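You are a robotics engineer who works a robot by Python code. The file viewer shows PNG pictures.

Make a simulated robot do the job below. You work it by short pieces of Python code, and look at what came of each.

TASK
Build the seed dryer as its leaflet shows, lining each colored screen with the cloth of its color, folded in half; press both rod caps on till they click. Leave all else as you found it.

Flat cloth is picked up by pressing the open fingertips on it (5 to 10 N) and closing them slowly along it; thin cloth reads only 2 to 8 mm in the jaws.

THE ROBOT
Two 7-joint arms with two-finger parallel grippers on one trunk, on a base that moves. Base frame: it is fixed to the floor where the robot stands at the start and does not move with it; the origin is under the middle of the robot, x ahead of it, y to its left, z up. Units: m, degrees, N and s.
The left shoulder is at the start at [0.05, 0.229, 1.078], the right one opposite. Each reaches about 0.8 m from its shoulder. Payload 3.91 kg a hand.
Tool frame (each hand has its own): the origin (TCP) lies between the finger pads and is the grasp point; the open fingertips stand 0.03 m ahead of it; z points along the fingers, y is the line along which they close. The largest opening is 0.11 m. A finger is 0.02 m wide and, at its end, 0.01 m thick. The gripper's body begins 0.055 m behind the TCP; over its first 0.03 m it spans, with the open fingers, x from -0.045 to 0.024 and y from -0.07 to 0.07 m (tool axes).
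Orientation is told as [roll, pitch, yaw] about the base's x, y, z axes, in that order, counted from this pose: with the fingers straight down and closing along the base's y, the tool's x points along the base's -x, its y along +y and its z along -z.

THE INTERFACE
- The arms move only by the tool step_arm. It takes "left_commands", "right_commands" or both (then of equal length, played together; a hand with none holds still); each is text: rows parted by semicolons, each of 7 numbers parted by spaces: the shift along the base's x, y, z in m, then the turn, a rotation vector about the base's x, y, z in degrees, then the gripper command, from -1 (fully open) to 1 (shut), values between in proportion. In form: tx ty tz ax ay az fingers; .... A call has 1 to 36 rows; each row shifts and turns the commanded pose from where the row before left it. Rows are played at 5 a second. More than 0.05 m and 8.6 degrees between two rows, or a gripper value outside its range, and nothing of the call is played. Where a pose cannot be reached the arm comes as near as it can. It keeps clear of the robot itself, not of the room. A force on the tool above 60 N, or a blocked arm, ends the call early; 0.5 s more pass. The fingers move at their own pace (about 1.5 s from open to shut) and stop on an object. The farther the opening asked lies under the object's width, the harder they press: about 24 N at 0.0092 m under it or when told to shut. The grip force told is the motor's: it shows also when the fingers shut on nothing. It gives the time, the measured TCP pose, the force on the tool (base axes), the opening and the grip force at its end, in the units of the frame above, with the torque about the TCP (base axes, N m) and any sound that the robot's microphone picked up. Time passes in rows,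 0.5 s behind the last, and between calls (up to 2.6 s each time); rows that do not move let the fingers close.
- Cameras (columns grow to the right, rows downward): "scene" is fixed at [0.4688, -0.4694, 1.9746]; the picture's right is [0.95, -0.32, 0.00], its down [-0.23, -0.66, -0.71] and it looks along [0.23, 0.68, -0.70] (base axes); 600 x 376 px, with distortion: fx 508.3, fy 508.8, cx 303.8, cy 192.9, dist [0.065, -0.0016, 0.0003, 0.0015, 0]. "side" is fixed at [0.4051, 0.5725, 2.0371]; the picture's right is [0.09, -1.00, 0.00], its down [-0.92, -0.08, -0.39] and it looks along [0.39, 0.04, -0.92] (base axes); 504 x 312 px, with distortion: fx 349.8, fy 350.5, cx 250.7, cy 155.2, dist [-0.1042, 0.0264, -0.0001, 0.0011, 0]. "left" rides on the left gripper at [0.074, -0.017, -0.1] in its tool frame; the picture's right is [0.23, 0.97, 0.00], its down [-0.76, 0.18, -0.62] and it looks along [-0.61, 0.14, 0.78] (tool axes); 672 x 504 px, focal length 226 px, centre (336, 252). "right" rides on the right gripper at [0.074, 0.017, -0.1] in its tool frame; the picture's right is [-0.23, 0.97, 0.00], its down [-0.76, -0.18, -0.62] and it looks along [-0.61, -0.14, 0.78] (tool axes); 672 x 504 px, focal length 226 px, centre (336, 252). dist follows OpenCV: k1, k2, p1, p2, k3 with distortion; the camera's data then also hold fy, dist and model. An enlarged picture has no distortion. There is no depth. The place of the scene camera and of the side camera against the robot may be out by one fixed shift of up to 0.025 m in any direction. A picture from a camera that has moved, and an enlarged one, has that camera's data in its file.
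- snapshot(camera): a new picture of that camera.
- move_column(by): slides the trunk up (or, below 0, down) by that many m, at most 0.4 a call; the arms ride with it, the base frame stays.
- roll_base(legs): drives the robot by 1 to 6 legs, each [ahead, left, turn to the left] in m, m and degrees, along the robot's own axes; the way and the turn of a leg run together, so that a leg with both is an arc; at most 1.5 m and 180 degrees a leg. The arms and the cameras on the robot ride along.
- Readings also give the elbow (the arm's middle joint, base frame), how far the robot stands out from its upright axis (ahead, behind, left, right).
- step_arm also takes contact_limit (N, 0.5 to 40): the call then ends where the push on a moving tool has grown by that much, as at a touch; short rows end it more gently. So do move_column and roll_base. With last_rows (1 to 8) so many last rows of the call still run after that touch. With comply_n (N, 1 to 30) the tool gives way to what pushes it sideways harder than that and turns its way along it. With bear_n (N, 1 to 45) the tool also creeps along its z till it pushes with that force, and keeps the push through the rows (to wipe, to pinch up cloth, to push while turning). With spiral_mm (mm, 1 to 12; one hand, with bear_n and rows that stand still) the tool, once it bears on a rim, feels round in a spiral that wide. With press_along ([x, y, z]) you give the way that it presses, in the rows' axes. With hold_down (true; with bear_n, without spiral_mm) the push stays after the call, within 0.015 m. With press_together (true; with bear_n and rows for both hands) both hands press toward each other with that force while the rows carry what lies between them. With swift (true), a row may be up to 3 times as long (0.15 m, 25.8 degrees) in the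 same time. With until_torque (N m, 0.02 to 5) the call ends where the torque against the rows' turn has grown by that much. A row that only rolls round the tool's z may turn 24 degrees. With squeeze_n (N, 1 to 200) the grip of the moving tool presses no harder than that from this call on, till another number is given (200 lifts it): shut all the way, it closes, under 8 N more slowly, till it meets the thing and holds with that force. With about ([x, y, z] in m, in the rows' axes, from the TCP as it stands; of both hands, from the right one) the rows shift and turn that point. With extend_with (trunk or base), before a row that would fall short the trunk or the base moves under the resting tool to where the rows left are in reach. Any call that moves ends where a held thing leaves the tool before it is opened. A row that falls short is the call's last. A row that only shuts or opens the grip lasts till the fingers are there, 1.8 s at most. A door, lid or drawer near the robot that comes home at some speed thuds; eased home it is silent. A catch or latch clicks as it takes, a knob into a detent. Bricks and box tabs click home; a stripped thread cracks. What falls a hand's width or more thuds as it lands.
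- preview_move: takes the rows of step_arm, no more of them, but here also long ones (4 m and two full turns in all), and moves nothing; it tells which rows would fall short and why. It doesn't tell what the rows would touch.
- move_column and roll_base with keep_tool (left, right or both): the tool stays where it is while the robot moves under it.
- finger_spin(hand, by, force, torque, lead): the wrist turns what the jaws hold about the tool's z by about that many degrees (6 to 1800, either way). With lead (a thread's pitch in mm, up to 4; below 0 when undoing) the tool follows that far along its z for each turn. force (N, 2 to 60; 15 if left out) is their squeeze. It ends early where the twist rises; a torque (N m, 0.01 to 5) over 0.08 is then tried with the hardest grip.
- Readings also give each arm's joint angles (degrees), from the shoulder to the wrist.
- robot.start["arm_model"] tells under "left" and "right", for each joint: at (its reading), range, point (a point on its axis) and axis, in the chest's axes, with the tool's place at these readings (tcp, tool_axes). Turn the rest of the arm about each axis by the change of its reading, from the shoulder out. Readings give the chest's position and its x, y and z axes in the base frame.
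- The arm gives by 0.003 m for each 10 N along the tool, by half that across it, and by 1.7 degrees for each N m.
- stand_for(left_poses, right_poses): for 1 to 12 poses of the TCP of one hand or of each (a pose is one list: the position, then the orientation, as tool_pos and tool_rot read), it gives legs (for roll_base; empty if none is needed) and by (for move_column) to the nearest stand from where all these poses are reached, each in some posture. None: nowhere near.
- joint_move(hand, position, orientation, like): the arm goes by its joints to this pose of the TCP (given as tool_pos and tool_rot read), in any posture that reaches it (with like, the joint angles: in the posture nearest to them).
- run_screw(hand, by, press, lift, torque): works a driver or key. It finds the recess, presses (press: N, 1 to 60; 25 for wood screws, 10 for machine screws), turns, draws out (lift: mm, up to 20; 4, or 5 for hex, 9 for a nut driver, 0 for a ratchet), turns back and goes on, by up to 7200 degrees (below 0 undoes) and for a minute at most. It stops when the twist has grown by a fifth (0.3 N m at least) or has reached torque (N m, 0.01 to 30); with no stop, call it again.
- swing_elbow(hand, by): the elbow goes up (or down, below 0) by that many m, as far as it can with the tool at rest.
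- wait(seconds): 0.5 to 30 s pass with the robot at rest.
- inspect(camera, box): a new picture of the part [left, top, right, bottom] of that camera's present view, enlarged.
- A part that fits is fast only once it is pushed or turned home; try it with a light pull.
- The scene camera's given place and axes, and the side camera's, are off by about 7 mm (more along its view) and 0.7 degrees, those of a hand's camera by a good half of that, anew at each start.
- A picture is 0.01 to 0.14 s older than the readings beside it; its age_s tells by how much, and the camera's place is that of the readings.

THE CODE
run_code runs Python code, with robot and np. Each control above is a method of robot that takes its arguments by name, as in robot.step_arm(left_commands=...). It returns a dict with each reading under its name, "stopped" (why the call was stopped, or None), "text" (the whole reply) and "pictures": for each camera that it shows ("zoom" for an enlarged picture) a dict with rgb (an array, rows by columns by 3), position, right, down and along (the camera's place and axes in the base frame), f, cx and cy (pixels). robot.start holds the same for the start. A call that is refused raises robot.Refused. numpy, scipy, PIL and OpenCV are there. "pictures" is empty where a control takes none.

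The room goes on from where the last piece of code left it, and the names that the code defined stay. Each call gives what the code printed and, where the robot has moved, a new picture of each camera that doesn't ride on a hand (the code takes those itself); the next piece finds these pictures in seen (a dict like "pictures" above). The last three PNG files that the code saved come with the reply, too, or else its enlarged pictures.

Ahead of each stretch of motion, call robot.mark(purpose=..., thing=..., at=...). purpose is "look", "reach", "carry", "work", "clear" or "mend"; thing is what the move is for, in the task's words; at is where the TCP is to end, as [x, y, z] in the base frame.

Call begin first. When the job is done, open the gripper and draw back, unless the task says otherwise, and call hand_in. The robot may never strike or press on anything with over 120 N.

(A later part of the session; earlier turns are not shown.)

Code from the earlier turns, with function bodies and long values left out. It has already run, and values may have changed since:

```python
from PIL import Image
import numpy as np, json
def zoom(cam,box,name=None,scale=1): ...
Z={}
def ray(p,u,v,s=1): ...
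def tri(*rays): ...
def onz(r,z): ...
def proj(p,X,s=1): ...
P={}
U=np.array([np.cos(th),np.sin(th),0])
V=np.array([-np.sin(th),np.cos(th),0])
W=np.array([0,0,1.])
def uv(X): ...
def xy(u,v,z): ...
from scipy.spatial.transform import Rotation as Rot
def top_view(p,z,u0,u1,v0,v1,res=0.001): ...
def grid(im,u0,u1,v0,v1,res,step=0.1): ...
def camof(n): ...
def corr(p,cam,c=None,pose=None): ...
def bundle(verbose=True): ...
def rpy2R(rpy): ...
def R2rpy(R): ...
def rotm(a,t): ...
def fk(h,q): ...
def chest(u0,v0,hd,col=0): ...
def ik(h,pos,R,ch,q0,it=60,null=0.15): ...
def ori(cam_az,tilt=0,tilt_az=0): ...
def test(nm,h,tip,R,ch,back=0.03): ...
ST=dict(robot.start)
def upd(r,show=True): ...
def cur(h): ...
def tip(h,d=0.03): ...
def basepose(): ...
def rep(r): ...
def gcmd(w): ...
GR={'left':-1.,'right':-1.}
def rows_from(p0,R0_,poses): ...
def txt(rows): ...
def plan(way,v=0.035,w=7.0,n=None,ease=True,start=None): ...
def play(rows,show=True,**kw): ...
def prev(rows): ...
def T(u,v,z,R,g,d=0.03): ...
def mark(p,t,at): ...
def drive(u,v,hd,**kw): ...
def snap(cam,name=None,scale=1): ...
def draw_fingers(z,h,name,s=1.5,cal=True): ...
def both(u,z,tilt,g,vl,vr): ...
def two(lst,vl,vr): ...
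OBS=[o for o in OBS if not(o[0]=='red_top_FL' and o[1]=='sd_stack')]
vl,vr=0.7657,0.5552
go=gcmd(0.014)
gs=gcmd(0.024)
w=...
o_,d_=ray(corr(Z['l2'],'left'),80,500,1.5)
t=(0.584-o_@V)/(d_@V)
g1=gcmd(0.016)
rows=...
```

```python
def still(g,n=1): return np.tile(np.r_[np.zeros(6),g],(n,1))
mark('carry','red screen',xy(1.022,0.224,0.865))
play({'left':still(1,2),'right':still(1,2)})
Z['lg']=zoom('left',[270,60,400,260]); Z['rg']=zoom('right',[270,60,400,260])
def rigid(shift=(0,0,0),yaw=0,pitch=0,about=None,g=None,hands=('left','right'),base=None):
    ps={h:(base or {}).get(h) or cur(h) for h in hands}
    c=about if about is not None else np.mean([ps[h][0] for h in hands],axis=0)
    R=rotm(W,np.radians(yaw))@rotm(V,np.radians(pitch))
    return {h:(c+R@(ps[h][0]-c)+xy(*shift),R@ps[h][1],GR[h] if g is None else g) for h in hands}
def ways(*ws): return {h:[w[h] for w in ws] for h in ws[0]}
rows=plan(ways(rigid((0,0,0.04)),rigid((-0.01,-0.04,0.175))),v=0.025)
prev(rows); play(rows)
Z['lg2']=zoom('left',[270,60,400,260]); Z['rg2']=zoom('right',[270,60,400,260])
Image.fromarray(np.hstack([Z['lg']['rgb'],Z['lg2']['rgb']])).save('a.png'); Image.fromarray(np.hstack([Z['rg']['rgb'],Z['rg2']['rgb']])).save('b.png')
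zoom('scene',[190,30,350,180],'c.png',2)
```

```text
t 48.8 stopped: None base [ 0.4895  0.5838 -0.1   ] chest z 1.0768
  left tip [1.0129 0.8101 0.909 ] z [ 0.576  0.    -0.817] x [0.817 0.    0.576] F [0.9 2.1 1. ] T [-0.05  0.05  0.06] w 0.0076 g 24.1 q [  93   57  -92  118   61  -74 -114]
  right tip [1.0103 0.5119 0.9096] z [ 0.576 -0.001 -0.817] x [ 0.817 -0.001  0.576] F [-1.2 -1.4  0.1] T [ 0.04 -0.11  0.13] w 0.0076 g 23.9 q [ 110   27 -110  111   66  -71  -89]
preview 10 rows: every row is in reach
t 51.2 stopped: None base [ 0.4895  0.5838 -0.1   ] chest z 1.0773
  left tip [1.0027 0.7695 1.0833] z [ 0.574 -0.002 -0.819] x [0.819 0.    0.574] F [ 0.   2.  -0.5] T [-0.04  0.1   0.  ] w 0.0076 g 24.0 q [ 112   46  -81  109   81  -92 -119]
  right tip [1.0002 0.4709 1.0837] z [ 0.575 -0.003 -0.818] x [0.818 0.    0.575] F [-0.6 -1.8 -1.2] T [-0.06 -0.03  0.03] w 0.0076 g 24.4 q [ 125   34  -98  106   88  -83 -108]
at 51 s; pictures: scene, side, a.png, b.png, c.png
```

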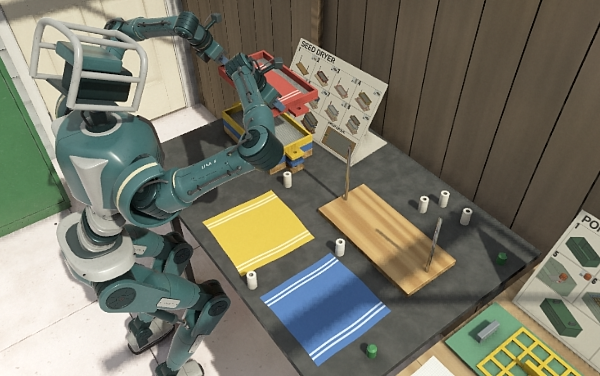

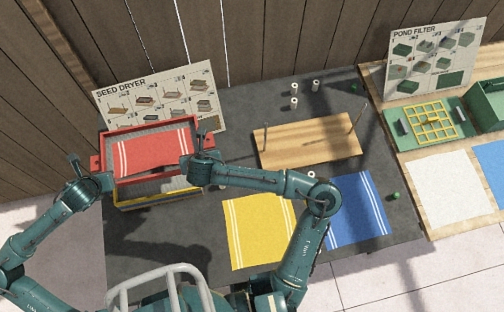

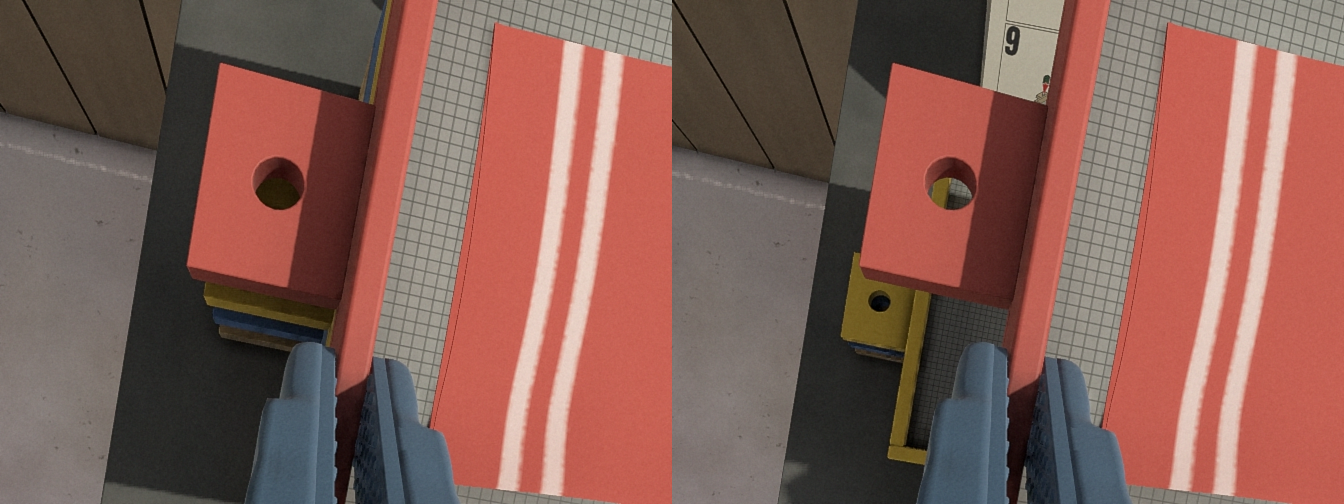

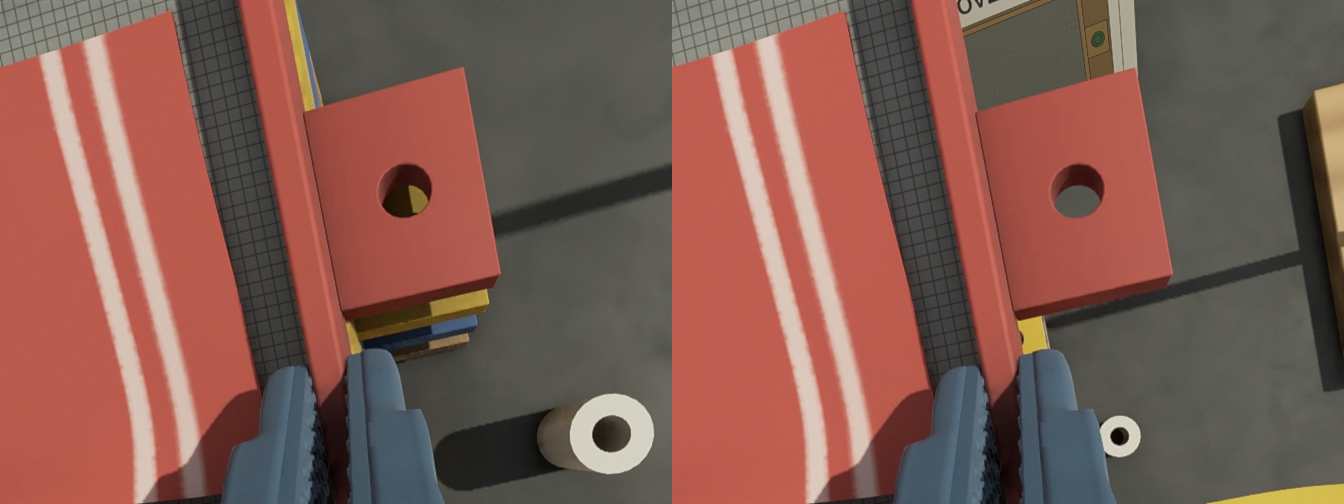

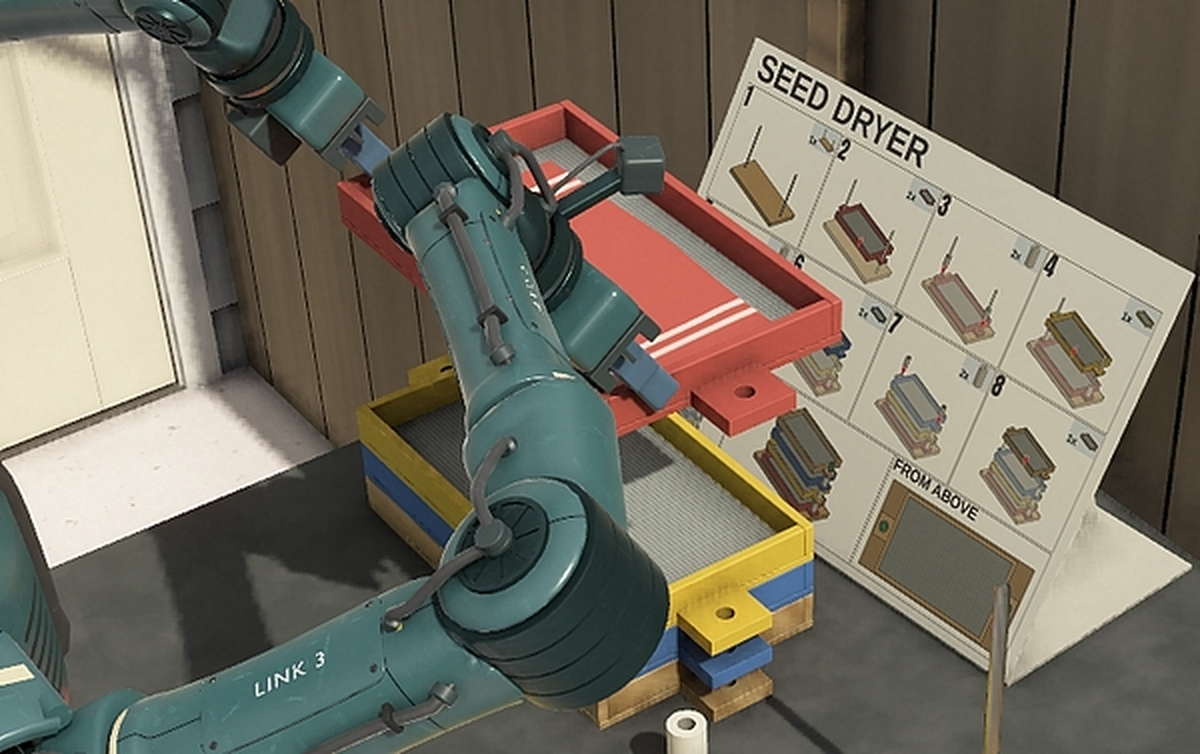

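```python
HOLD={h:cur(h) for h in ('left','right')}
def hole_in_tool(h,z,px,s,ztop,pose):
    X=onz(ray(corr(z,h),px[0],px[1],s),ztop); p,R=pose; return R.T@(X-p),X
hl,Xl=hole_in_tool('left',Z['lg2'],(950.5-672,183),1,0.9075+0.1743,HOLD['left'])
hr,Xr=hole_in_tool('right',Z['rg2'],(1076.5-672,190.5),1,0.9073+0.1741,HOLD['right'])
print(hl,hr,uv(Xl),uv(Xr),np.linalg.norm(Xl-Xr))
HT={'left':hl,'right':hr}
drive(0.49,0.21,15)
def holes(): return {h:cur(h)[0]+cur(h)[1]@HT[h] for h in HT}
def to_holes(tl,tr,g=None):
    """rigid move of both hands that takes the ear holes to tl,tr (yaw + shift only)"""
    H=holes(); a=H['left']-H['right']; b=tl-tr
    yaw=np.degrees(np.arctan2(b[1],b[0])-np.arctan2(a[1],a[0])); c=(H['left']+H['right'])/2
    return rigid(uv((tl+tr)/2-c),yaw,about=c,g=g)
RL,RR=P['rodL_top'].copy(),P['rodR_top'].copy()
off=xy(-0.042,0,0.012+0.012)
rows=plan(ways(to_holes(RL+off,RR+off)),v=0.032)
prev(rows)
```

```text
[ 0.0366 -0.0254  0.0575] [0.034  0.0239 0.0567] [1.0485 0.7948 1.0818] [1.0433 0.4469 1.0814] 0.3479144040386046
leg [-0.0481 -0.3718] 15.100000000000001
t 55.2 stopped: None base [ 0.4945  0.2083 15.4   ] chest z 1.077
  left tip [0.9369 0.5237 1.0835] z [ 0.554  0.149 -0.819] x [0.79  0.218 0.574] F [-0.1  2.4 -0.5] T [-0.06  0.06  0.07] w 0.0076 g 24.1 q [ 112   46  -81  109   81  -92 -119]
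  right tip [1.0134 0.2352 1.084 ] z [ 0.556  0.148 -0.818] x [0.789 0.217 0.575] F [-0.4 -2.4 -1.2] T [-0.06 -0.01  0.07] w 0.0076 g 24.2 q [ 125   34  -98  106   88  -83 -109]
preview 12 rows: every row is in reach
at 55 s; pictures: scene, side
```

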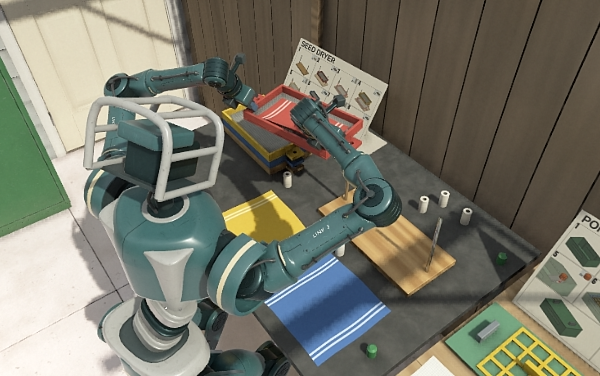

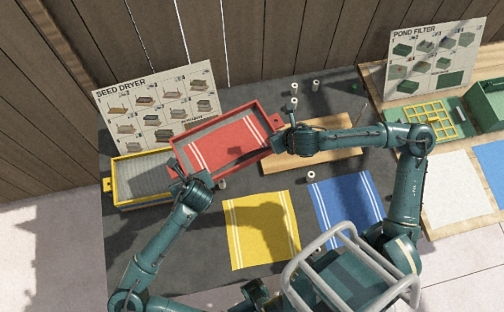

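```python
def carry_to_holes(tl,tr,late=True,k=6,v=0.032,w=7):
    H=holes(); a=H['left']-H['right']; b=tl-tr
    yaw=np.degrees(np.arctan2(b[1],b[0])-np.arctan2(a[1],a[0])); c=(H['left']+H['right'])/2; d=uv((tl+tr)/2-c)
    ws=[]
    for f in np.linspace(0,1,k+1)[1:]:
        fz=f**4 if (late and d[2]<0) else f
        ws.append(rigid((d[0]*f,d[1]*f,d[2]*fz),yaw*f,about=c))
    return plan(ways(*ws),v=v,w=w)
rows=carry_to_holes(RL+off,RR+off)
play(rows)
Z['la']=zoom('left',[240,20,400,200],'a.png',1.5); Z['ra']=zoom('right',[280,20,440,200],'b.png',1.5)
print({h:uv(x) for h,x in holes().items()})
```

```text
t 58.1 stopped: None base [ 0.4945  0.2081 15.4   ] chest z 1.0782
  left tip [0.9971 0.2233 1.0699] z [ 0.571  0.001 -0.821] x [0.821 0.011 0.571] F [ 0.   2.1 -1.2] T [0.04 0.15 0.01] w 0.0076 g 23.6 q [ 111   -1  -82   83   77  -88 -110]
  right tip [ 0.9971 -0.0758  1.0715] z [ 0.578  0.    -0.816] x [0.816 0.01  0.578] F [-0.3 -1.7 -1. ] T [-0.03 -0.07  0.02] w 0.0076 g 23.7 q [ 131   86  -95  122   84  -96 -132]
{'left': array([1.0426, 0.2491, 1.0681]), 'right': array([ 1.0404, -0.0993,  1.0695])}
at 58 s; pictures: scene, side, a.png, b.png
```

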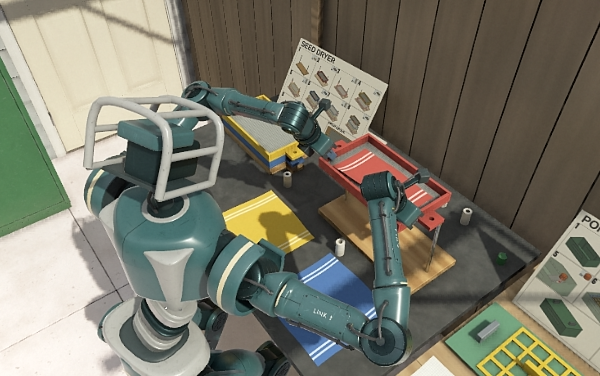

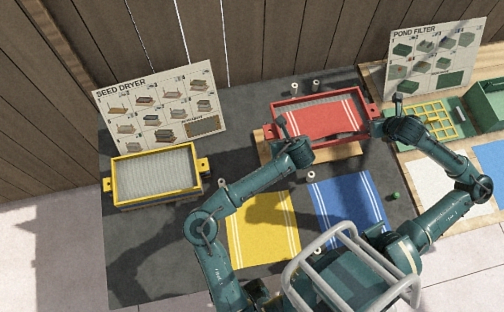

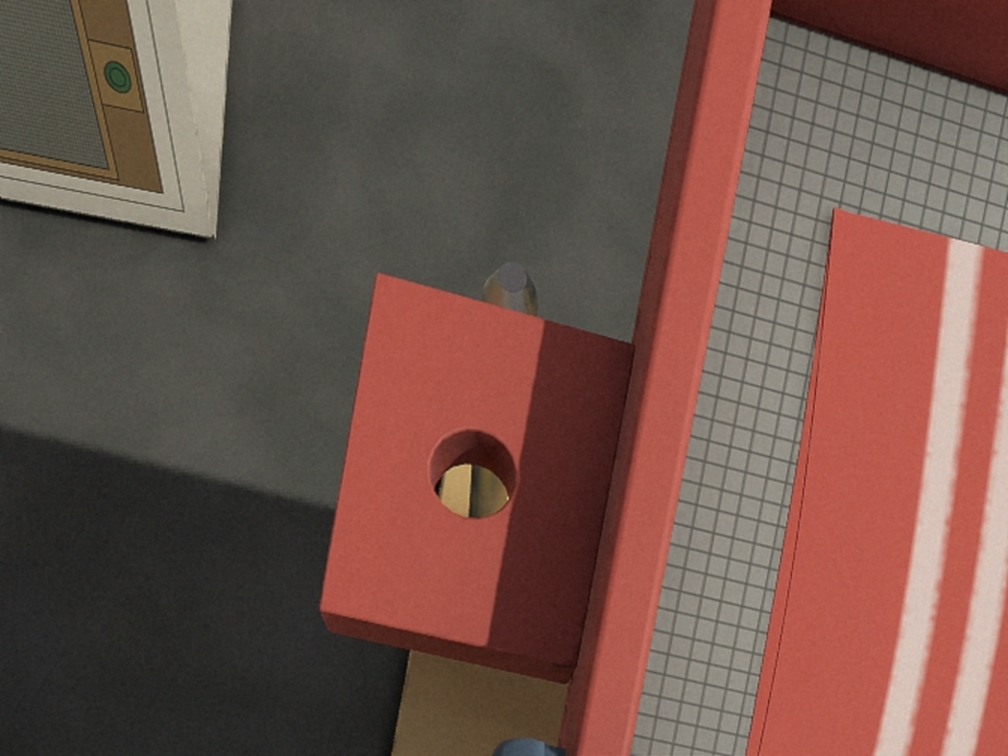

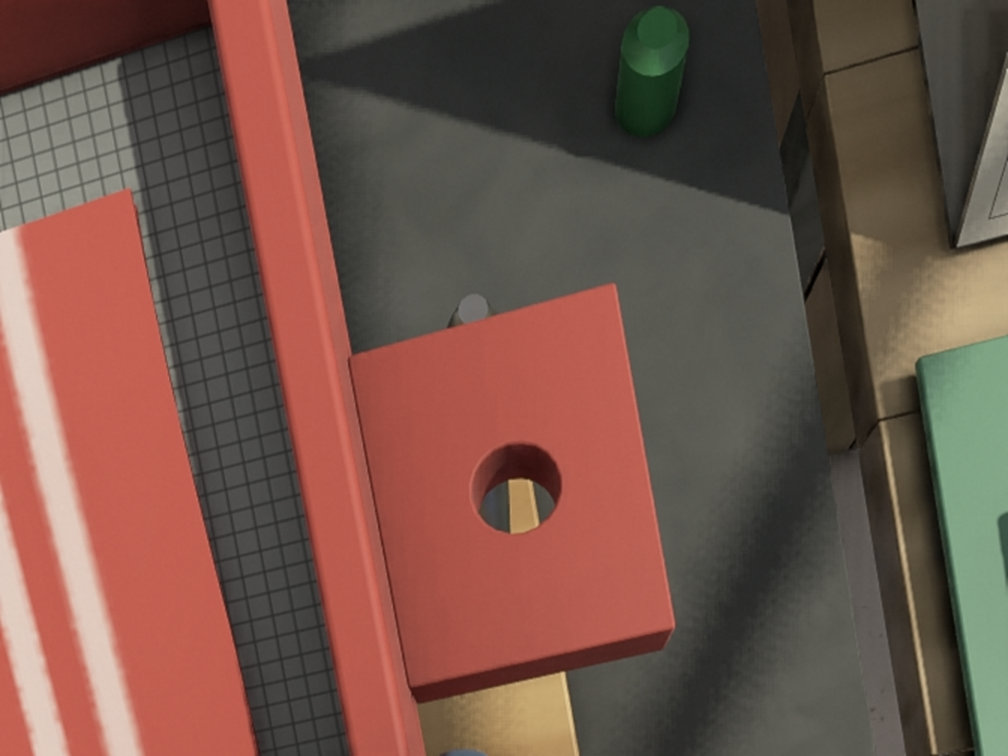

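```python
H=holes()
for h,n,tp,hp in [('left','la',(513,277),(473,473.5)),('right','ra',(473,308),(516,488))]:
    c=corr(Z[n],h); a=onz(ray(c,*tp,1.5),1.0453); b=onz(ray(c,*hp,1.5),H[h][2]); print(h,'tip',uv(a),'hole',uv(b),'diff',uv(a-b))
Z['sc_R']=zoom('scene',[410,195,460,240],'a.png',1.5); Z['sd_R']=zoom('side',[350,90,395,125],'b.png',1.5)
zL=zoom('side',[250,110,295,145]); zL2=zoom('scene',[310,125,360,165]); Z['sd_L']=zL; Z['sc_L']=zL2
im=np.zeros((377,1104,3),np.uint8); im[:313,:504]=zL['rgb']; im[:,504:]=zL2['rgb']; Image.fromarray(im).save('c.png')
```

```text
left tip [1.0858 0.2497 1.0453] hole [1.0425 0.2492 1.0681] diff [ 0.0433  0.0005 -0.0228]
right tip [ 1.0809 -0.0996  1.0453] hole [ 1.0399 -0.0999  1.0695] diff [ 0.041   0.0002 -0.0242]
at 58 s; pictures: a.png, b.png, c.png
```

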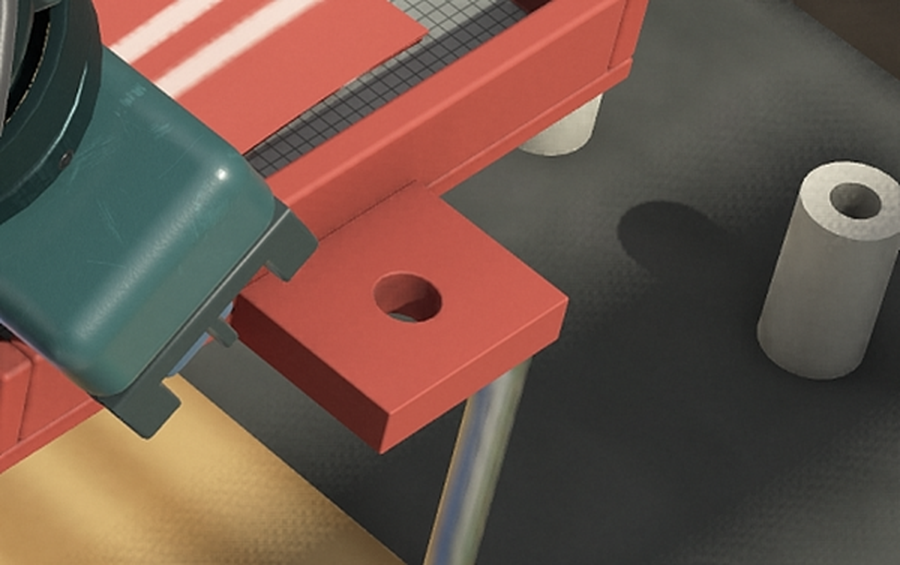

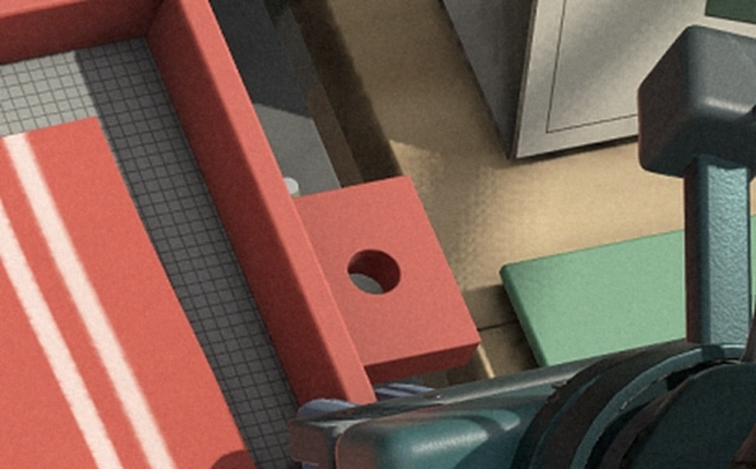

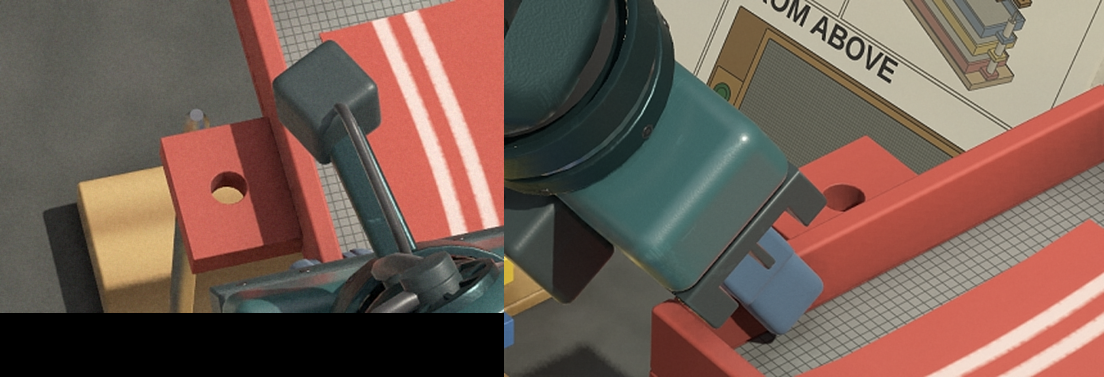

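```python
hR,e=tri(ray(corr(Z['sc_R'],'scene'),408,297,1.5),ray(corr(Z['sd_R'],'side'),374,271.5,1.5)); print('holeR',uv(hR),e,'diff',uv(RR-hR))
hL,e=tri(ray(corr(Z['sc_L'],'scene'),844.5-504,198.5,1),ray(corr(Z['sd_L'],'side'),228.5,187.5,1)); print('holeL',uv(hL),e,'diff',uv(RL-hL))
print('rod L tip by side', uv(onz(ray(corr(Z['sd_L'],'side'),197,114.5),1.0453)), uv(RL))
print('rod L tip by scene', uv(onz(ray(corr(Z['a'],'scene'),448,247,1.5),1.0453)))
print('rod R tip by side', uv(onz(ray(corr(Z['sd_R'],'side'),289,185,1.5),1.0453)), uv(RR))
print('cap1',uv(onz(ray(corr(Z['ra'],'right'),657,27,1.5),0.835)),uv(P['cap1']))
```

```text
holeR [ 1.0433 -0.0999  1.0668] [0.00035974554046063053, 0.0003597455404605699] diff [ 0.0396  0.0009 -0.0215]
holeL [1.0428 0.2482 1.0651] [0.0002967406495342959, 0.00029674064953436925] diff [ 0.0417  0.001  -0.0199]
rod L tip by side [1.0839 0.2489 1.0453] [1.0845 0.2492 1.0453]
rod L tip by scene [1.084  0.2486 1.0453]
rod R tip by side [ 1.0826 -0.0988  1.0453] [ 1.0829 -0.0989  1.0453]
cap1 [ 1.2886 -0.1939  0.835 ] [ 1.288  -0.1917  0.8336]
at 58 s; pictures: none, as the robot has not moved
```

```python
H=holes(); tl=H['left']+xy(0.0414,0.0006,-0.003); tr=H['right']+xy(0.0395,0.0007,-0.003)
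rows=carry_to_holes(tl,tr,k=2,v=0.014)
play(rows)
print({h:uv(x) for h,x in holes().items()},uv(tl),uv(tr))
Z['lb']=zoom('left',[270,90,360,170]); Z['rb']=zoom('right',[315,95,405,175])
Image.fromarray(np.hstack([Z['lb']['rgb'],Z['rb']['rgb']])).save('a.png')
```

```text
t 59.4 stopped: None base [ 0.4945  0.2081 15.4   ] chest z 1.0767
  left tip [1.0383 0.2244 1.068 ] z [ 0.569  0.003 -0.822] x [0.822 0.004 0.569] F [-0.6  0.9 -0.6] T [-0.05  0.13 -0.08] w 0.0076 g 24.2 q [ 111   -4  -84   72   78  -85 -117]
  right tip [ 1.0374 -0.0744  1.0685] z [ 0.575  0.002 -0.818] x [0.818 0.006 0.575] F [ 0.1 -0.7 -1.3] T [-0.01 -0.08 -0.05] w 0.0076 g 23.9 q [ 128   81  -96  115   82  -92 -134]
{'left': array([1.0839, 0.25  , 1.0663]), 'right': array([ 1.0806, -0.0981,  1.0662])} [1.084  0.2497 1.0651] [ 1.0799 -0.0986  1.0665]
at 59 s; pictures: scene, side, a.png
```

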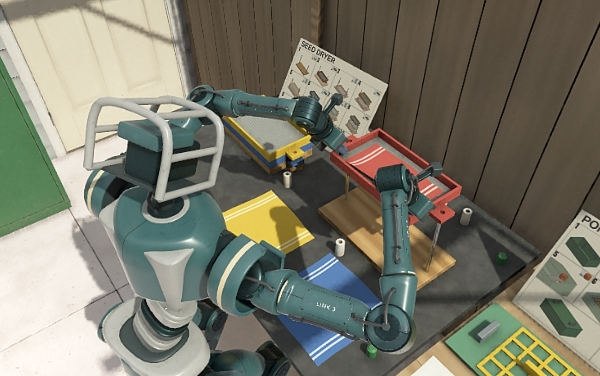

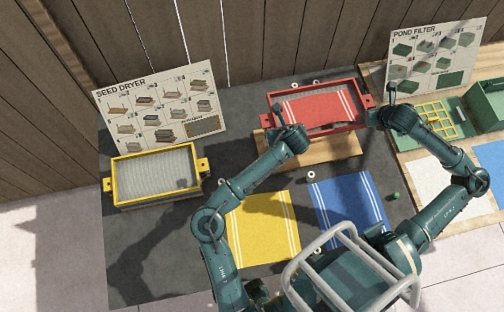

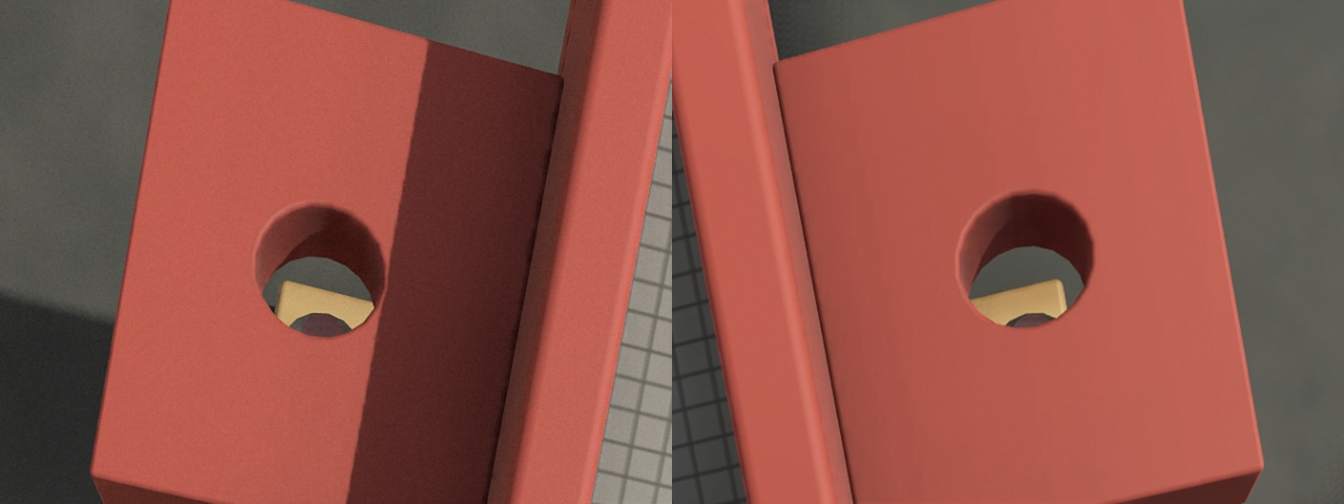

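```python
r=play(plan(ways(rigid((0,0,-0.03))),n=4),contact_limit=6)
if not r['stopped']:
    r=play(plan(ways(rigid((0,0,-0.095))),v=0.022))
    Z['lb']=zoom('left',[240,20,400,200]); Z['rb']=zoom('right',[280,20,440,200])
    Image.fromarray(np.hstack([Z['lb']['rgb'],Z['rb']['rgb']])).save('a.png')
```

```text
t 61.3 stopped: None base [ 0.4945  0.2081 15.4   ] chest z 1.0767
  left tip [1.0382 0.2245 1.0378] z [ 0.569  0.003 -0.822] x [0.822 0.004 0.569] F [-0.6  1.  -0.5] T [-0.04  0.12 -0.07] w 0.0076 g 24.0 q [ 108   -3  -85   75   75  -83 -115]
  right tip [ 1.0369 -0.0744  1.0388] z [ 0.575 -0.    -0.818] x [0.818 0.004 0.575] F [ 0.2 -1.2 -1.1] T [ 0.01 -0.03 -0.03] w 0.0076 g 23.8 q [ 124   84  -98  118   79  -88 -133]
t 63.1 stopped: None base [ 0.4945  0.2081 15.4   ] chest z 1.077
  left tip [1.0385 0.2249 0.9432] z [ 0.572  0.001 -0.82 ] x [0.82  0.004 0.572] F [-0.6  0.5 -1.1] T [ 0.03  0.14 -0.06] w 0.0076 g 24.4 q [ 100   -2  -93   81   67  -76 -108]
  right tip [ 1.0372 -0.0744  0.9432] z [ 0.576  0.002 -0.817] x [0.817 0.003 0.576] F [-0.1 -0.5 -0.8] T [ 0.05 -0.1  -0.05] w 0.0076 g 23.6 q [ 113   89 -104  124   68  -75 -128]
at 63 s; pictures: scene, side, a.png
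```

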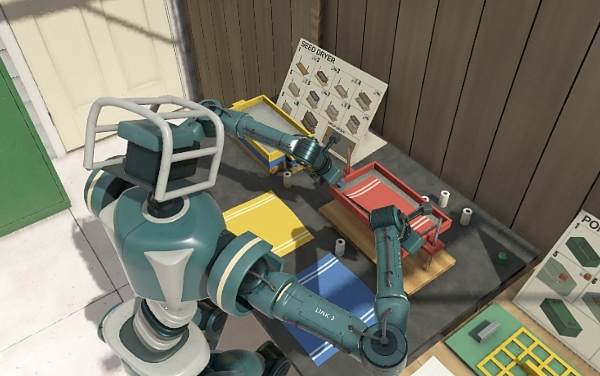

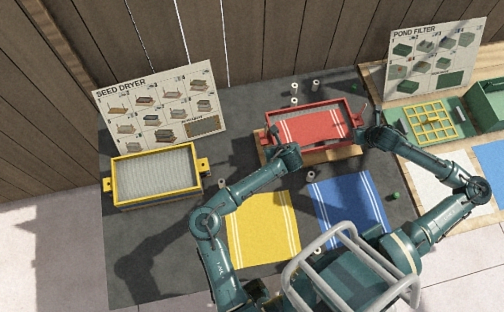

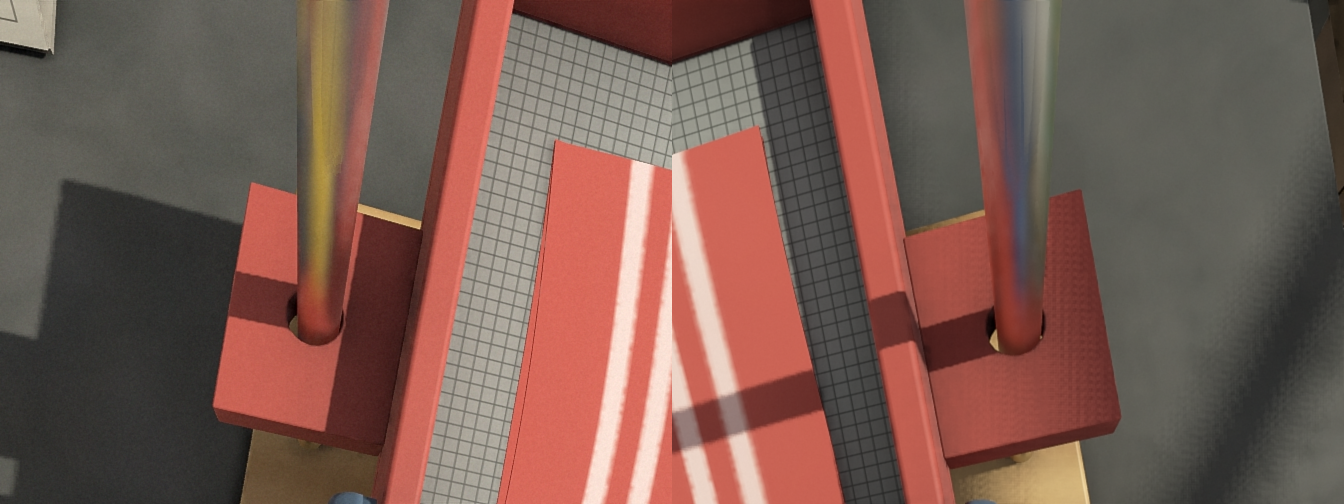

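```python
r=play(plan(ways(rigid((0,-0.0007,-0.094))),v=0.022))
r=play(plan(ways(rigid((0,0,-0.014))),n=5,ease=False),contact_limit=3)
print({h:uv(x) for h,x in holes().items()})
```

```text
t 64.8 stopped: None base [ 0.4945  0.2081 15.4   ] chest z 1.0769
  left tip [1.039  0.2241 0.8486] z [ 0.572  0.002 -0.82 ] x [0.82  0.006 0.572] F [-0.6 -0.2 -0.6] T [-0.02  0.14 -0.06] w 0.0076 g 23.8 q [  91   -3 -100   81   58  -70 -102]
  right tip [ 1.0377 -0.0748  0.8494] z [ 0.576  0.002 -0.817] x [0.817 0.003 0.576] F [ 0.1  0.2 -1.2] T [ 0.01 -0.09 -0.05] w 0.0076 g 24.2 q [ 101   89 -111  124   54  -61 -120]
t 66.5 stopped: stopped in row 5 (right hand): the force on the tool changed by as much as was asked; the commanded pose now lies on the row's line, as far along as the tool got base [ 0.4945  0.2081 15.4   ] chest z 1.0768
  left tip [1.0388 0.2241 0.8392] z [ 0.578  0.002 -0.816] x [0.816 0.006 0.578] F [-0.2 -0.   0.8] T [-0.   -0.04 -0.02] w 0.0076 g 24.2 q [  90   -3 -100   81   56  -69 -101]
  right tip [ 1.0371 -0.0751  0.8402] z [ 0.579  0.003 -0.815] x [0.815 0.004 0.579] F [-0.7 -0.5 -0.1] T [ 0.03 -0.27 -0.02] w 0.0076 g 23.9 q [ 100   89 -111  123   52  -60 -118]
{'left': array([1.0844, 0.2497, 0.8379]), 'right': array([ 1.0804, -0.0988,  0.8381])}
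at 67 s; pictures: scene, side
```

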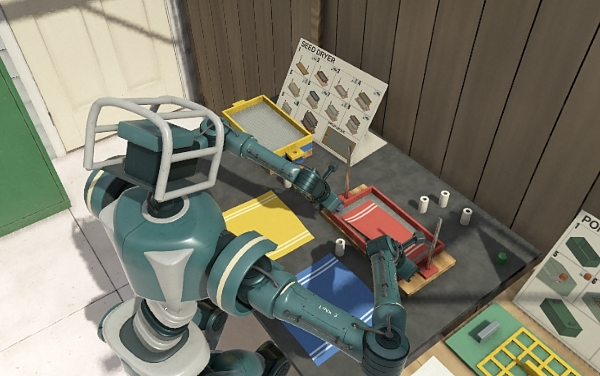

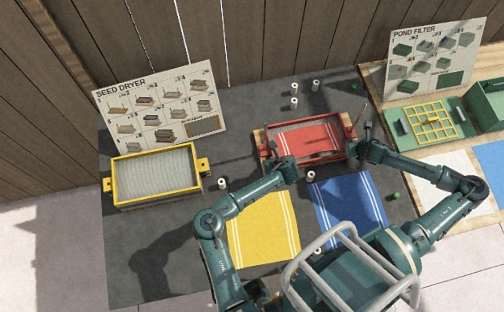

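```python
def hand_pts(h,w):
    s=1 if h=='left' else -1; pts=[]
    def box(x,y,z,n=(3,5,3)):
        return np.array(np.meshgrid(np.linspace(*x,n[0]),np.linspace(*y,n[1]),np.linspace(*z,n[2]))).reshape(3,-1).T
    body=box((-0.024,0.024),(-0.062,0.062),(-0.10,-0.055),(6,14,5)); bx=box((-0.046,-0.024),(-0.022,0.022),(-0.128,-0.078),(3,5,6))
    cam=box((0.064,0.104),(-s*0.017-0.018,-s*0.017+0.018),(-0.132,-0.092),(5,5,5))
    a=np.linspace(0,2*np.pi,24,endpoint=False); wr=np.vstack([np.c_[0.045*np.cos(a),0.045*np.sin(a),np.full(24,z)] for z in np.linspace(-0.22,-0.11,8)])
    fg=np.vstack([box((-0.01,0.01),(sg*(w/2),sg*(w/2+0.017)),(-0.055,0.01),(3,3,8)) for sg in(1,-1)]); ft=np.vstack([box((-0.01,0.01),(sg*(w/2),sg*(w/2+0.01)),(0.01,0.03),(3,2,3)) for sg in(1,-1)])
    return dict(body=np.vstack([body,bx]),cam=cam,wrist=wr,fing=np.vstack([fg,ft]))
UV=np.array([U,V,W])
WORLD={'table':('box',(0.635,1.41),(-0.25,0.89),(0.77,0.805)),'dryer':('box',(0.988,1.178),(-0.078,0.228),(0.8,0.8525)),'stack':('box',(0.965,1.148),(0.465,0.857),(0.8,0.895)),
 'rodL':('cyl',1.084,0.249,0.005,1.046),'rodR':('cyl',1.083,-0.099,0.005,1.046),'fence':('box',(1.42,1.5),(-1,1.5),(0,2))}
for k in ['sp1','sp2','sp3','sp4','sp5','sp6','cap1','cap2']:
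    a=uv(P[k]); WORLD[k]=('cyl',a[0],a[1],0.013,a[2])
def dist(o,X):
    if o[0]=='box':
        lo=np.array([o[1][0],o[2][0],o[3][0]]); hi=np.array([o[1][1],o[2][1],o[3][1]]); d=np.maximum(lo-X,X-hi)
        return np.linalg.norm(np.maximum(d,0),axis=1)+np.minimum(d.max(1),0)
    dr=np.hypot(X[:,0]-o[1],X[:,1]-o[2])-o[3]; dz=X[:,2]-o[4]
    return np.hypot(np.maximum(dr,0),np.maximum(dz,0))+np.minimum(np.maximum(dr,dz),0)
def check(rows,lim=0.03,ch=None,start=None,q0=None):
    ch=ch or (np.array(ST['chest position']),np.array(ST['chest axes']).T); ends={}
    for h in rows:
        p,R=(start or {}).get(h) or cur(h); q=np.array((q0 or {}).get(h,ST[h+'_joint angles']),float); best={}; emax=0
        for i,r in enumerate(rows[h]):
            p=p+r[:3]; R=Rot.from_rotvec(np.radians(r[3:6])).as_matrix()@R
            q,e,er,el=ik(h,p,R,ch,q,it=8,null=0); emax=max(emax,e)
            parts={k:(v@R.T+p)@UV.T for k,v in hand_pts(h,max(0.008,(1-r[6])*0.055)).items()}
            pts=(fk(h,q)[2]@ch[1].T+ch[0])@UV.T
            parts['fore']=np.linspace(pts[3],pts[5],30); rad={'fore':0.05}
            for pn,X in parts.items():
                for on,o in WORLD.items():
                    d=dist(o,X).min()-rad.get(pn,0)
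                    if d<best.get((pn,on),(9,))[0]: best[(pn,on)]=(d,i)
        print(h,'end q',np.round(q).astype(int),'elbow',np.round(el,2),'ik err %.4f'%emax,'close:',{k:(round(v[0]*1000),v[1]) for k,v in best.items() if v[0]<lim})
        ends[h]=q
    return ends
def so(az,phi): return ori(az,phi,az)
for k in ['sp3','sp4','sp5']: print(k,uv(P[k]))
s3=uv(P['sp3']); R3=so(5,52); G3=xy(s3[0],s3[1],0.842)
g1=gcmd(0.016); gsp=gcmd(0.048); gc=gcmd(0.05)
GR.update(left=g1,right=g1)
w={'right':[T(1.025,-0.075,0.872,ori(0,35),g1),T(1.02,-0.04,0.905,so(0,38),gsp),T(1.07,0.045,0.925,so(3,45),gsp),T(1.17,0.074,0.91,R3,gsp),(G3-(0.018+0.045)*R3[:,2],R3,gsp)],
   'left':[T(1.027,0.224,0.872,ori(0,35),g1),T(0.99,0.24,0.91,ori(10,30),gc),T(0.92,0.32,0.93,ori(35,20),gc),T(0.84,0.40,0.93,ori(70,7),gc),T(0.80,0.43,0.92,ori(88,0),gc)]}
rows=plan(w,v=0.028,w=7.5); check(rows); prev(rows)
```

```text
sp3 [1.2602 0.0834 0.8538]
sp4 [1.3299 0.0621 0.8538]
sp5 [ 1.3254 -0.0303  0.8538]
right end q [  92   48 -107   86   40  -47 -105] elbow [ 0.87 -0.15  1.08] ik err 0.0000 close: {('fing', 'dryer'): (-8, 0), ('fing', 'sp3'): (24, 16)}
left end q [ 93  42 -80 123  98 -99 -26] elbow [0.66 0.69 1.09] ik err 0.0000 close: {('cam', 'rodL'): (28, 0), ('fing', 'dryer'): (-9, 0)}
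preview 17 rows: every row is in reach
at 67 s; pictures: scene, side
```

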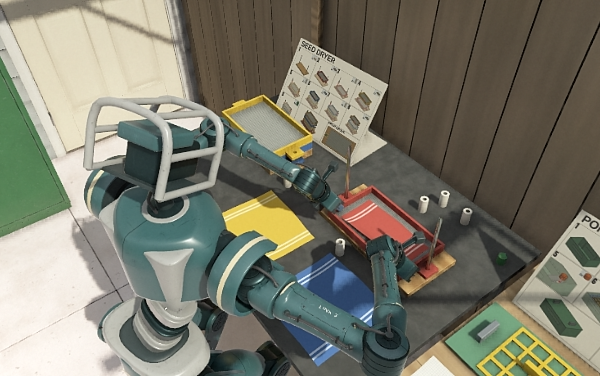

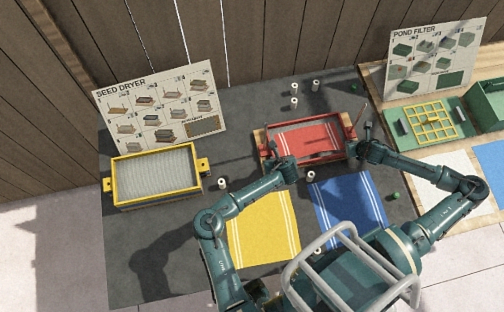

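```python
mark('clear','red screen',xy(1.008,-0.075,0.897))
play({'left':still(g1),'right':still(g1)},show=False)
mark('reach','spacer',G3-0.018*R3[:,2])
rows=plan(w,v=0.028,w=7.5); play(rows)
Z['rs']=zoom('right',[230,90,430,260],'a.png',1.5); Z['rs_full']=snap('right','b.png',1.5); zoom('scene',[320,150,490,300],'c.png',2)
```

```text
t 71.2 stopped: None base [ 0.4945  0.2081 15.4   ] chest z 1.077
  left tip [0.8003 0.4304 0.9209] z [ 0.002 -0.004 -1.   ] x [ 0.035  0.999 -0.003] F [-0.2 -0.2  0.2] T [ 0.01 -0.03 -0.01] w 0.0502 g 0.0 q [ 93  42 -81 123  98 -98 -26]
  right tip [1.2341 0.0818 0.8627] z [ 0.785  0.072 -0.616] x [0.613 0.055 0.788] F [-0.4 -0.3 -0.3] T [ 0.04 -0.05  0.02] w 0.0479 g 0.0 q [  92   48 -107   86   40  -47 -105]
at 71 s; pictures: scene, side, a.png, b.png, c.png
```

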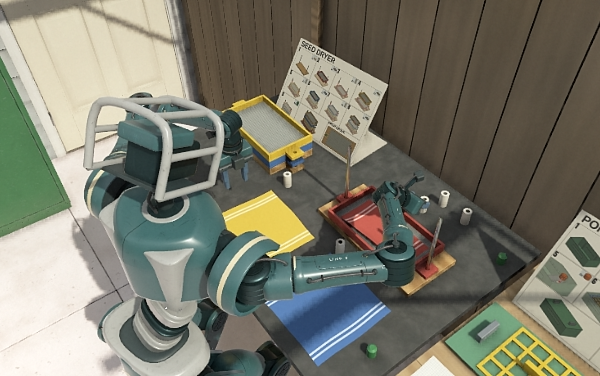

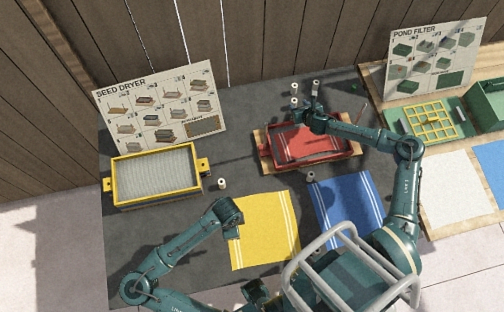

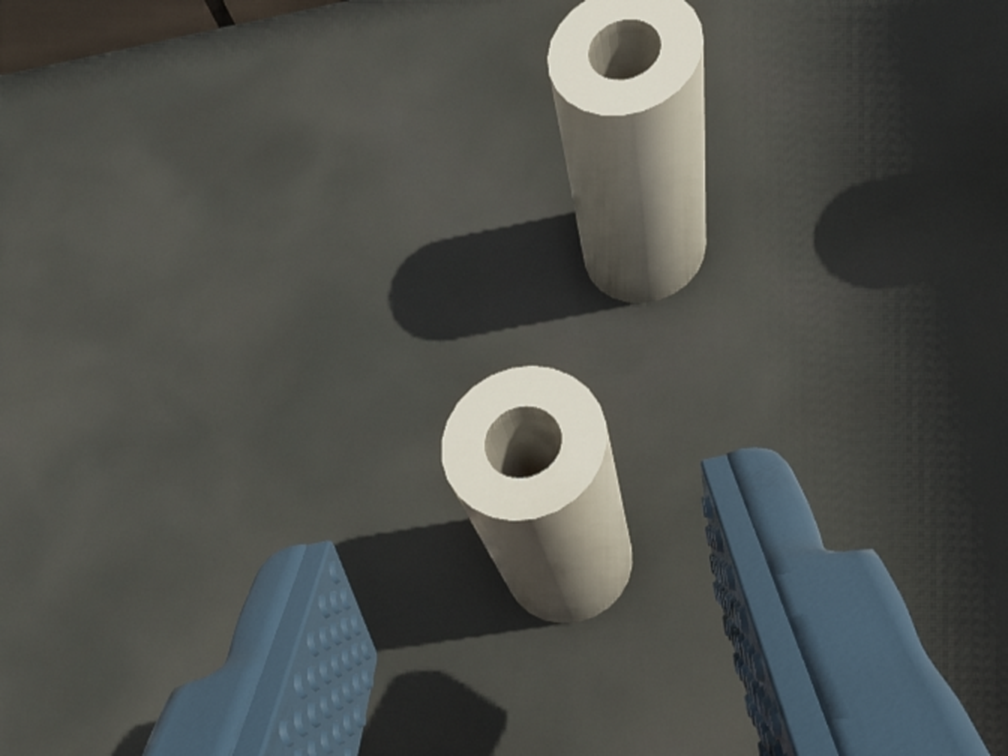

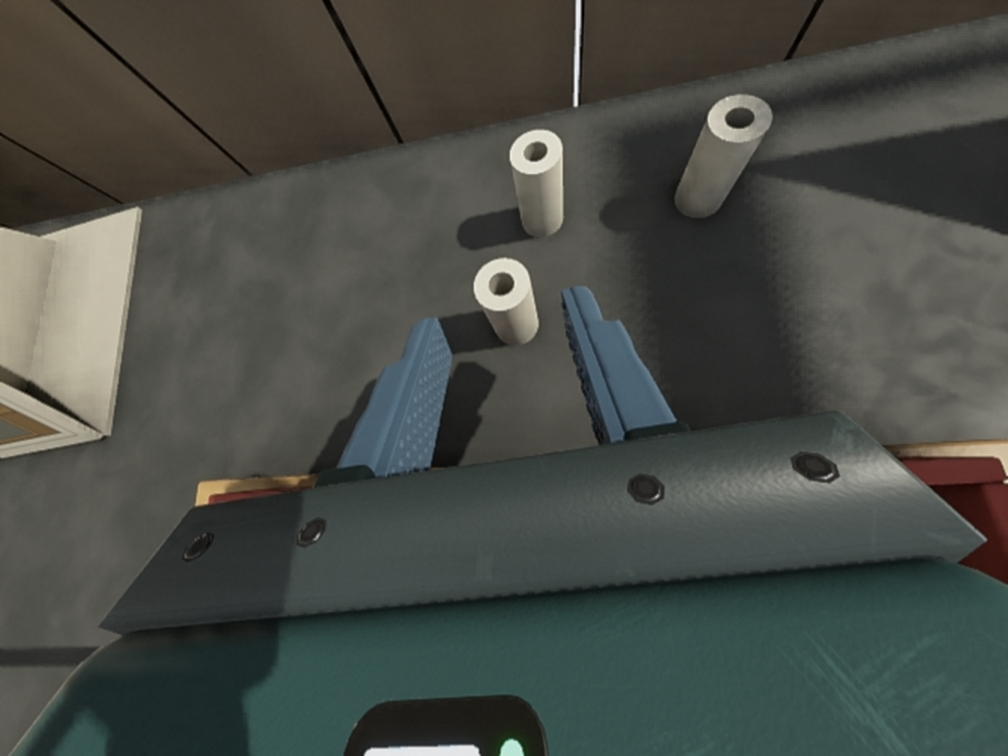

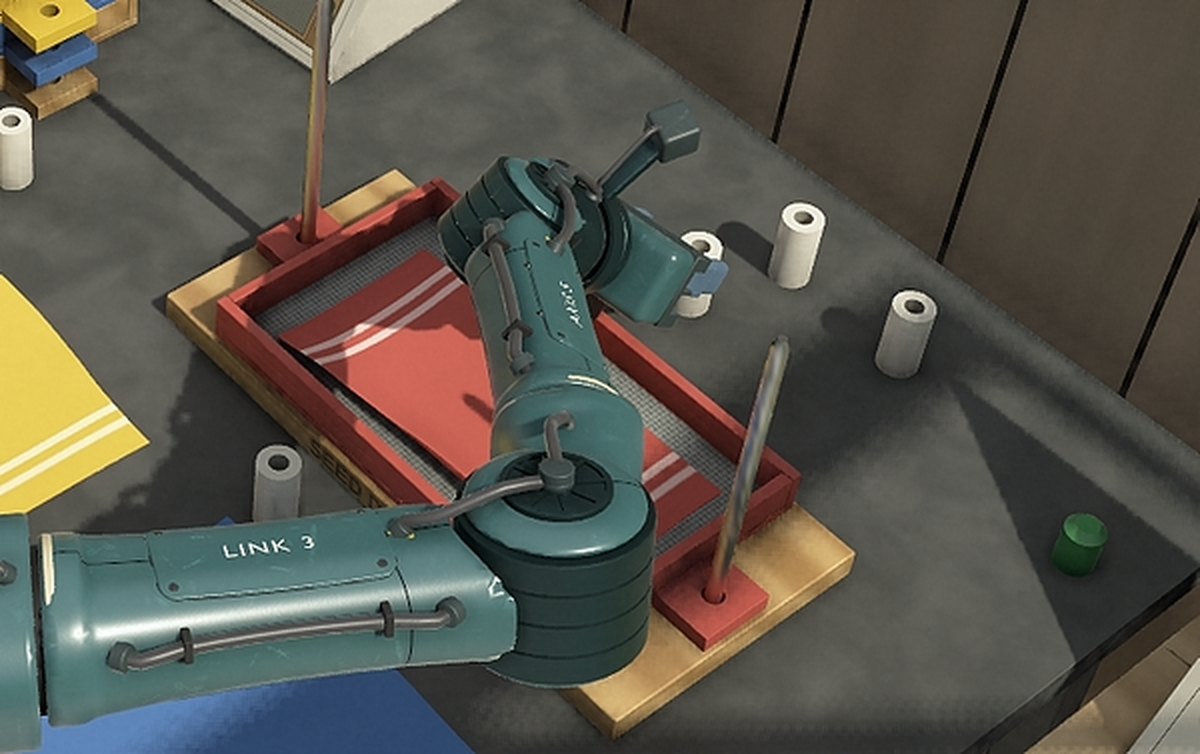

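```python
c=corr(Z['rs'],'right'); X=onz(ray(c,523.5,442,1.5),0.855); print('sp3',uv(X),'sp4',uv(onz(ray(c,625,49,1.5),0.855)),'sp5',uv(onz(ray(corr(Z['rs_full'],'right'),740,118,1.5),0.855)))
print('outer',np.linalg.norm(onz(ray(c,442,448,1.5),0.855)-onz(ray(c,608,436,1.5),0.855)),'bore',np.linalg.norm(onz(ray(c,485,445,1.5),0.855)-onz(ray(c,562,439,1.5),0.855)))
G=X.copy(); G[2]=0.8425
rows=plan({'right':[(G-0.018*R3[:,2],R3,gsp)]},v=0.015); check(rows); play(rows)
mark('carry','spacer',xy(1.07,0.245,0.883))
play({'right':still(1,1)},squeeze_n=20)
Z['rh']=zoom('right',[270,150,400,280],'a.png',1.5); PH=cur('right')
```

```text
sp3 [1.255  0.0833 0.855 ] sp4 [1.3232 0.0624 0.855 ] sp5 [ 1.3188 -0.0277  0.855 ]
outer 0.02577607263127167 bore 0.0119597403610751
right end q [  88   43 -107   75   41  -42 -106] elbow [ 0.88 -0.13  1.06] ik err 0.0000 close: {('body', 'dryer'): (13, 4), ('fing', 'table'): (22, 4), ('fing', 'dryer'): (27, 4), ('fing', 'sp3'): (11, 2)}
t 72.5 stopped: None base [ 0.4945  0.2081 15.4   ] chest z 1.077
  left tip [0.8004 0.4299 0.9209] z [ 0.003 -0.004 -1.   ] x [ 0.038  0.999 -0.003] F [0.  0.1 0.2] T [-0.01  0.    0.  ] w 0.0502 g 0.1 q [ 93  42 -81 123  98 -98 -26]
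  right tip [1.2644 0.0836 0.8352] z [ 0.784  0.07  -0.617] x [0.615 0.054 0.787] F [-0.2 -0.2 -0.4] T [ 0.03 -0.05  0.01] w 0.0479 g 0.1 q [  88   43 -107   75   41  -41 -107]
t 73.7 stopped: None base [ 0.4945  0.2081 15.4   ] chest z 1.077
  left tip [0.8003 0.43   0.9209] z [ 0.003 -0.004 -1.   ] x [ 0.038  0.999 -0.003] F [0.  0.1 0.3] T [-0.01  0.   -0.01] w 0.0502 g 0.0 q [ 93  42 -81 123  98 -98 -26]
  right tip [1.2642 0.0836 0.8352] z [ 0.784  0.065 -0.617] x [0.615 0.048 0.787] F [-0.4 -0.3 -0.4] T [ 0.01 -0.1  -0.01] w 0.0251 g 18.4 q [  88   43 -107   75   41  -42 -106]
at 74 s; pictures: scene, side, a.png
```

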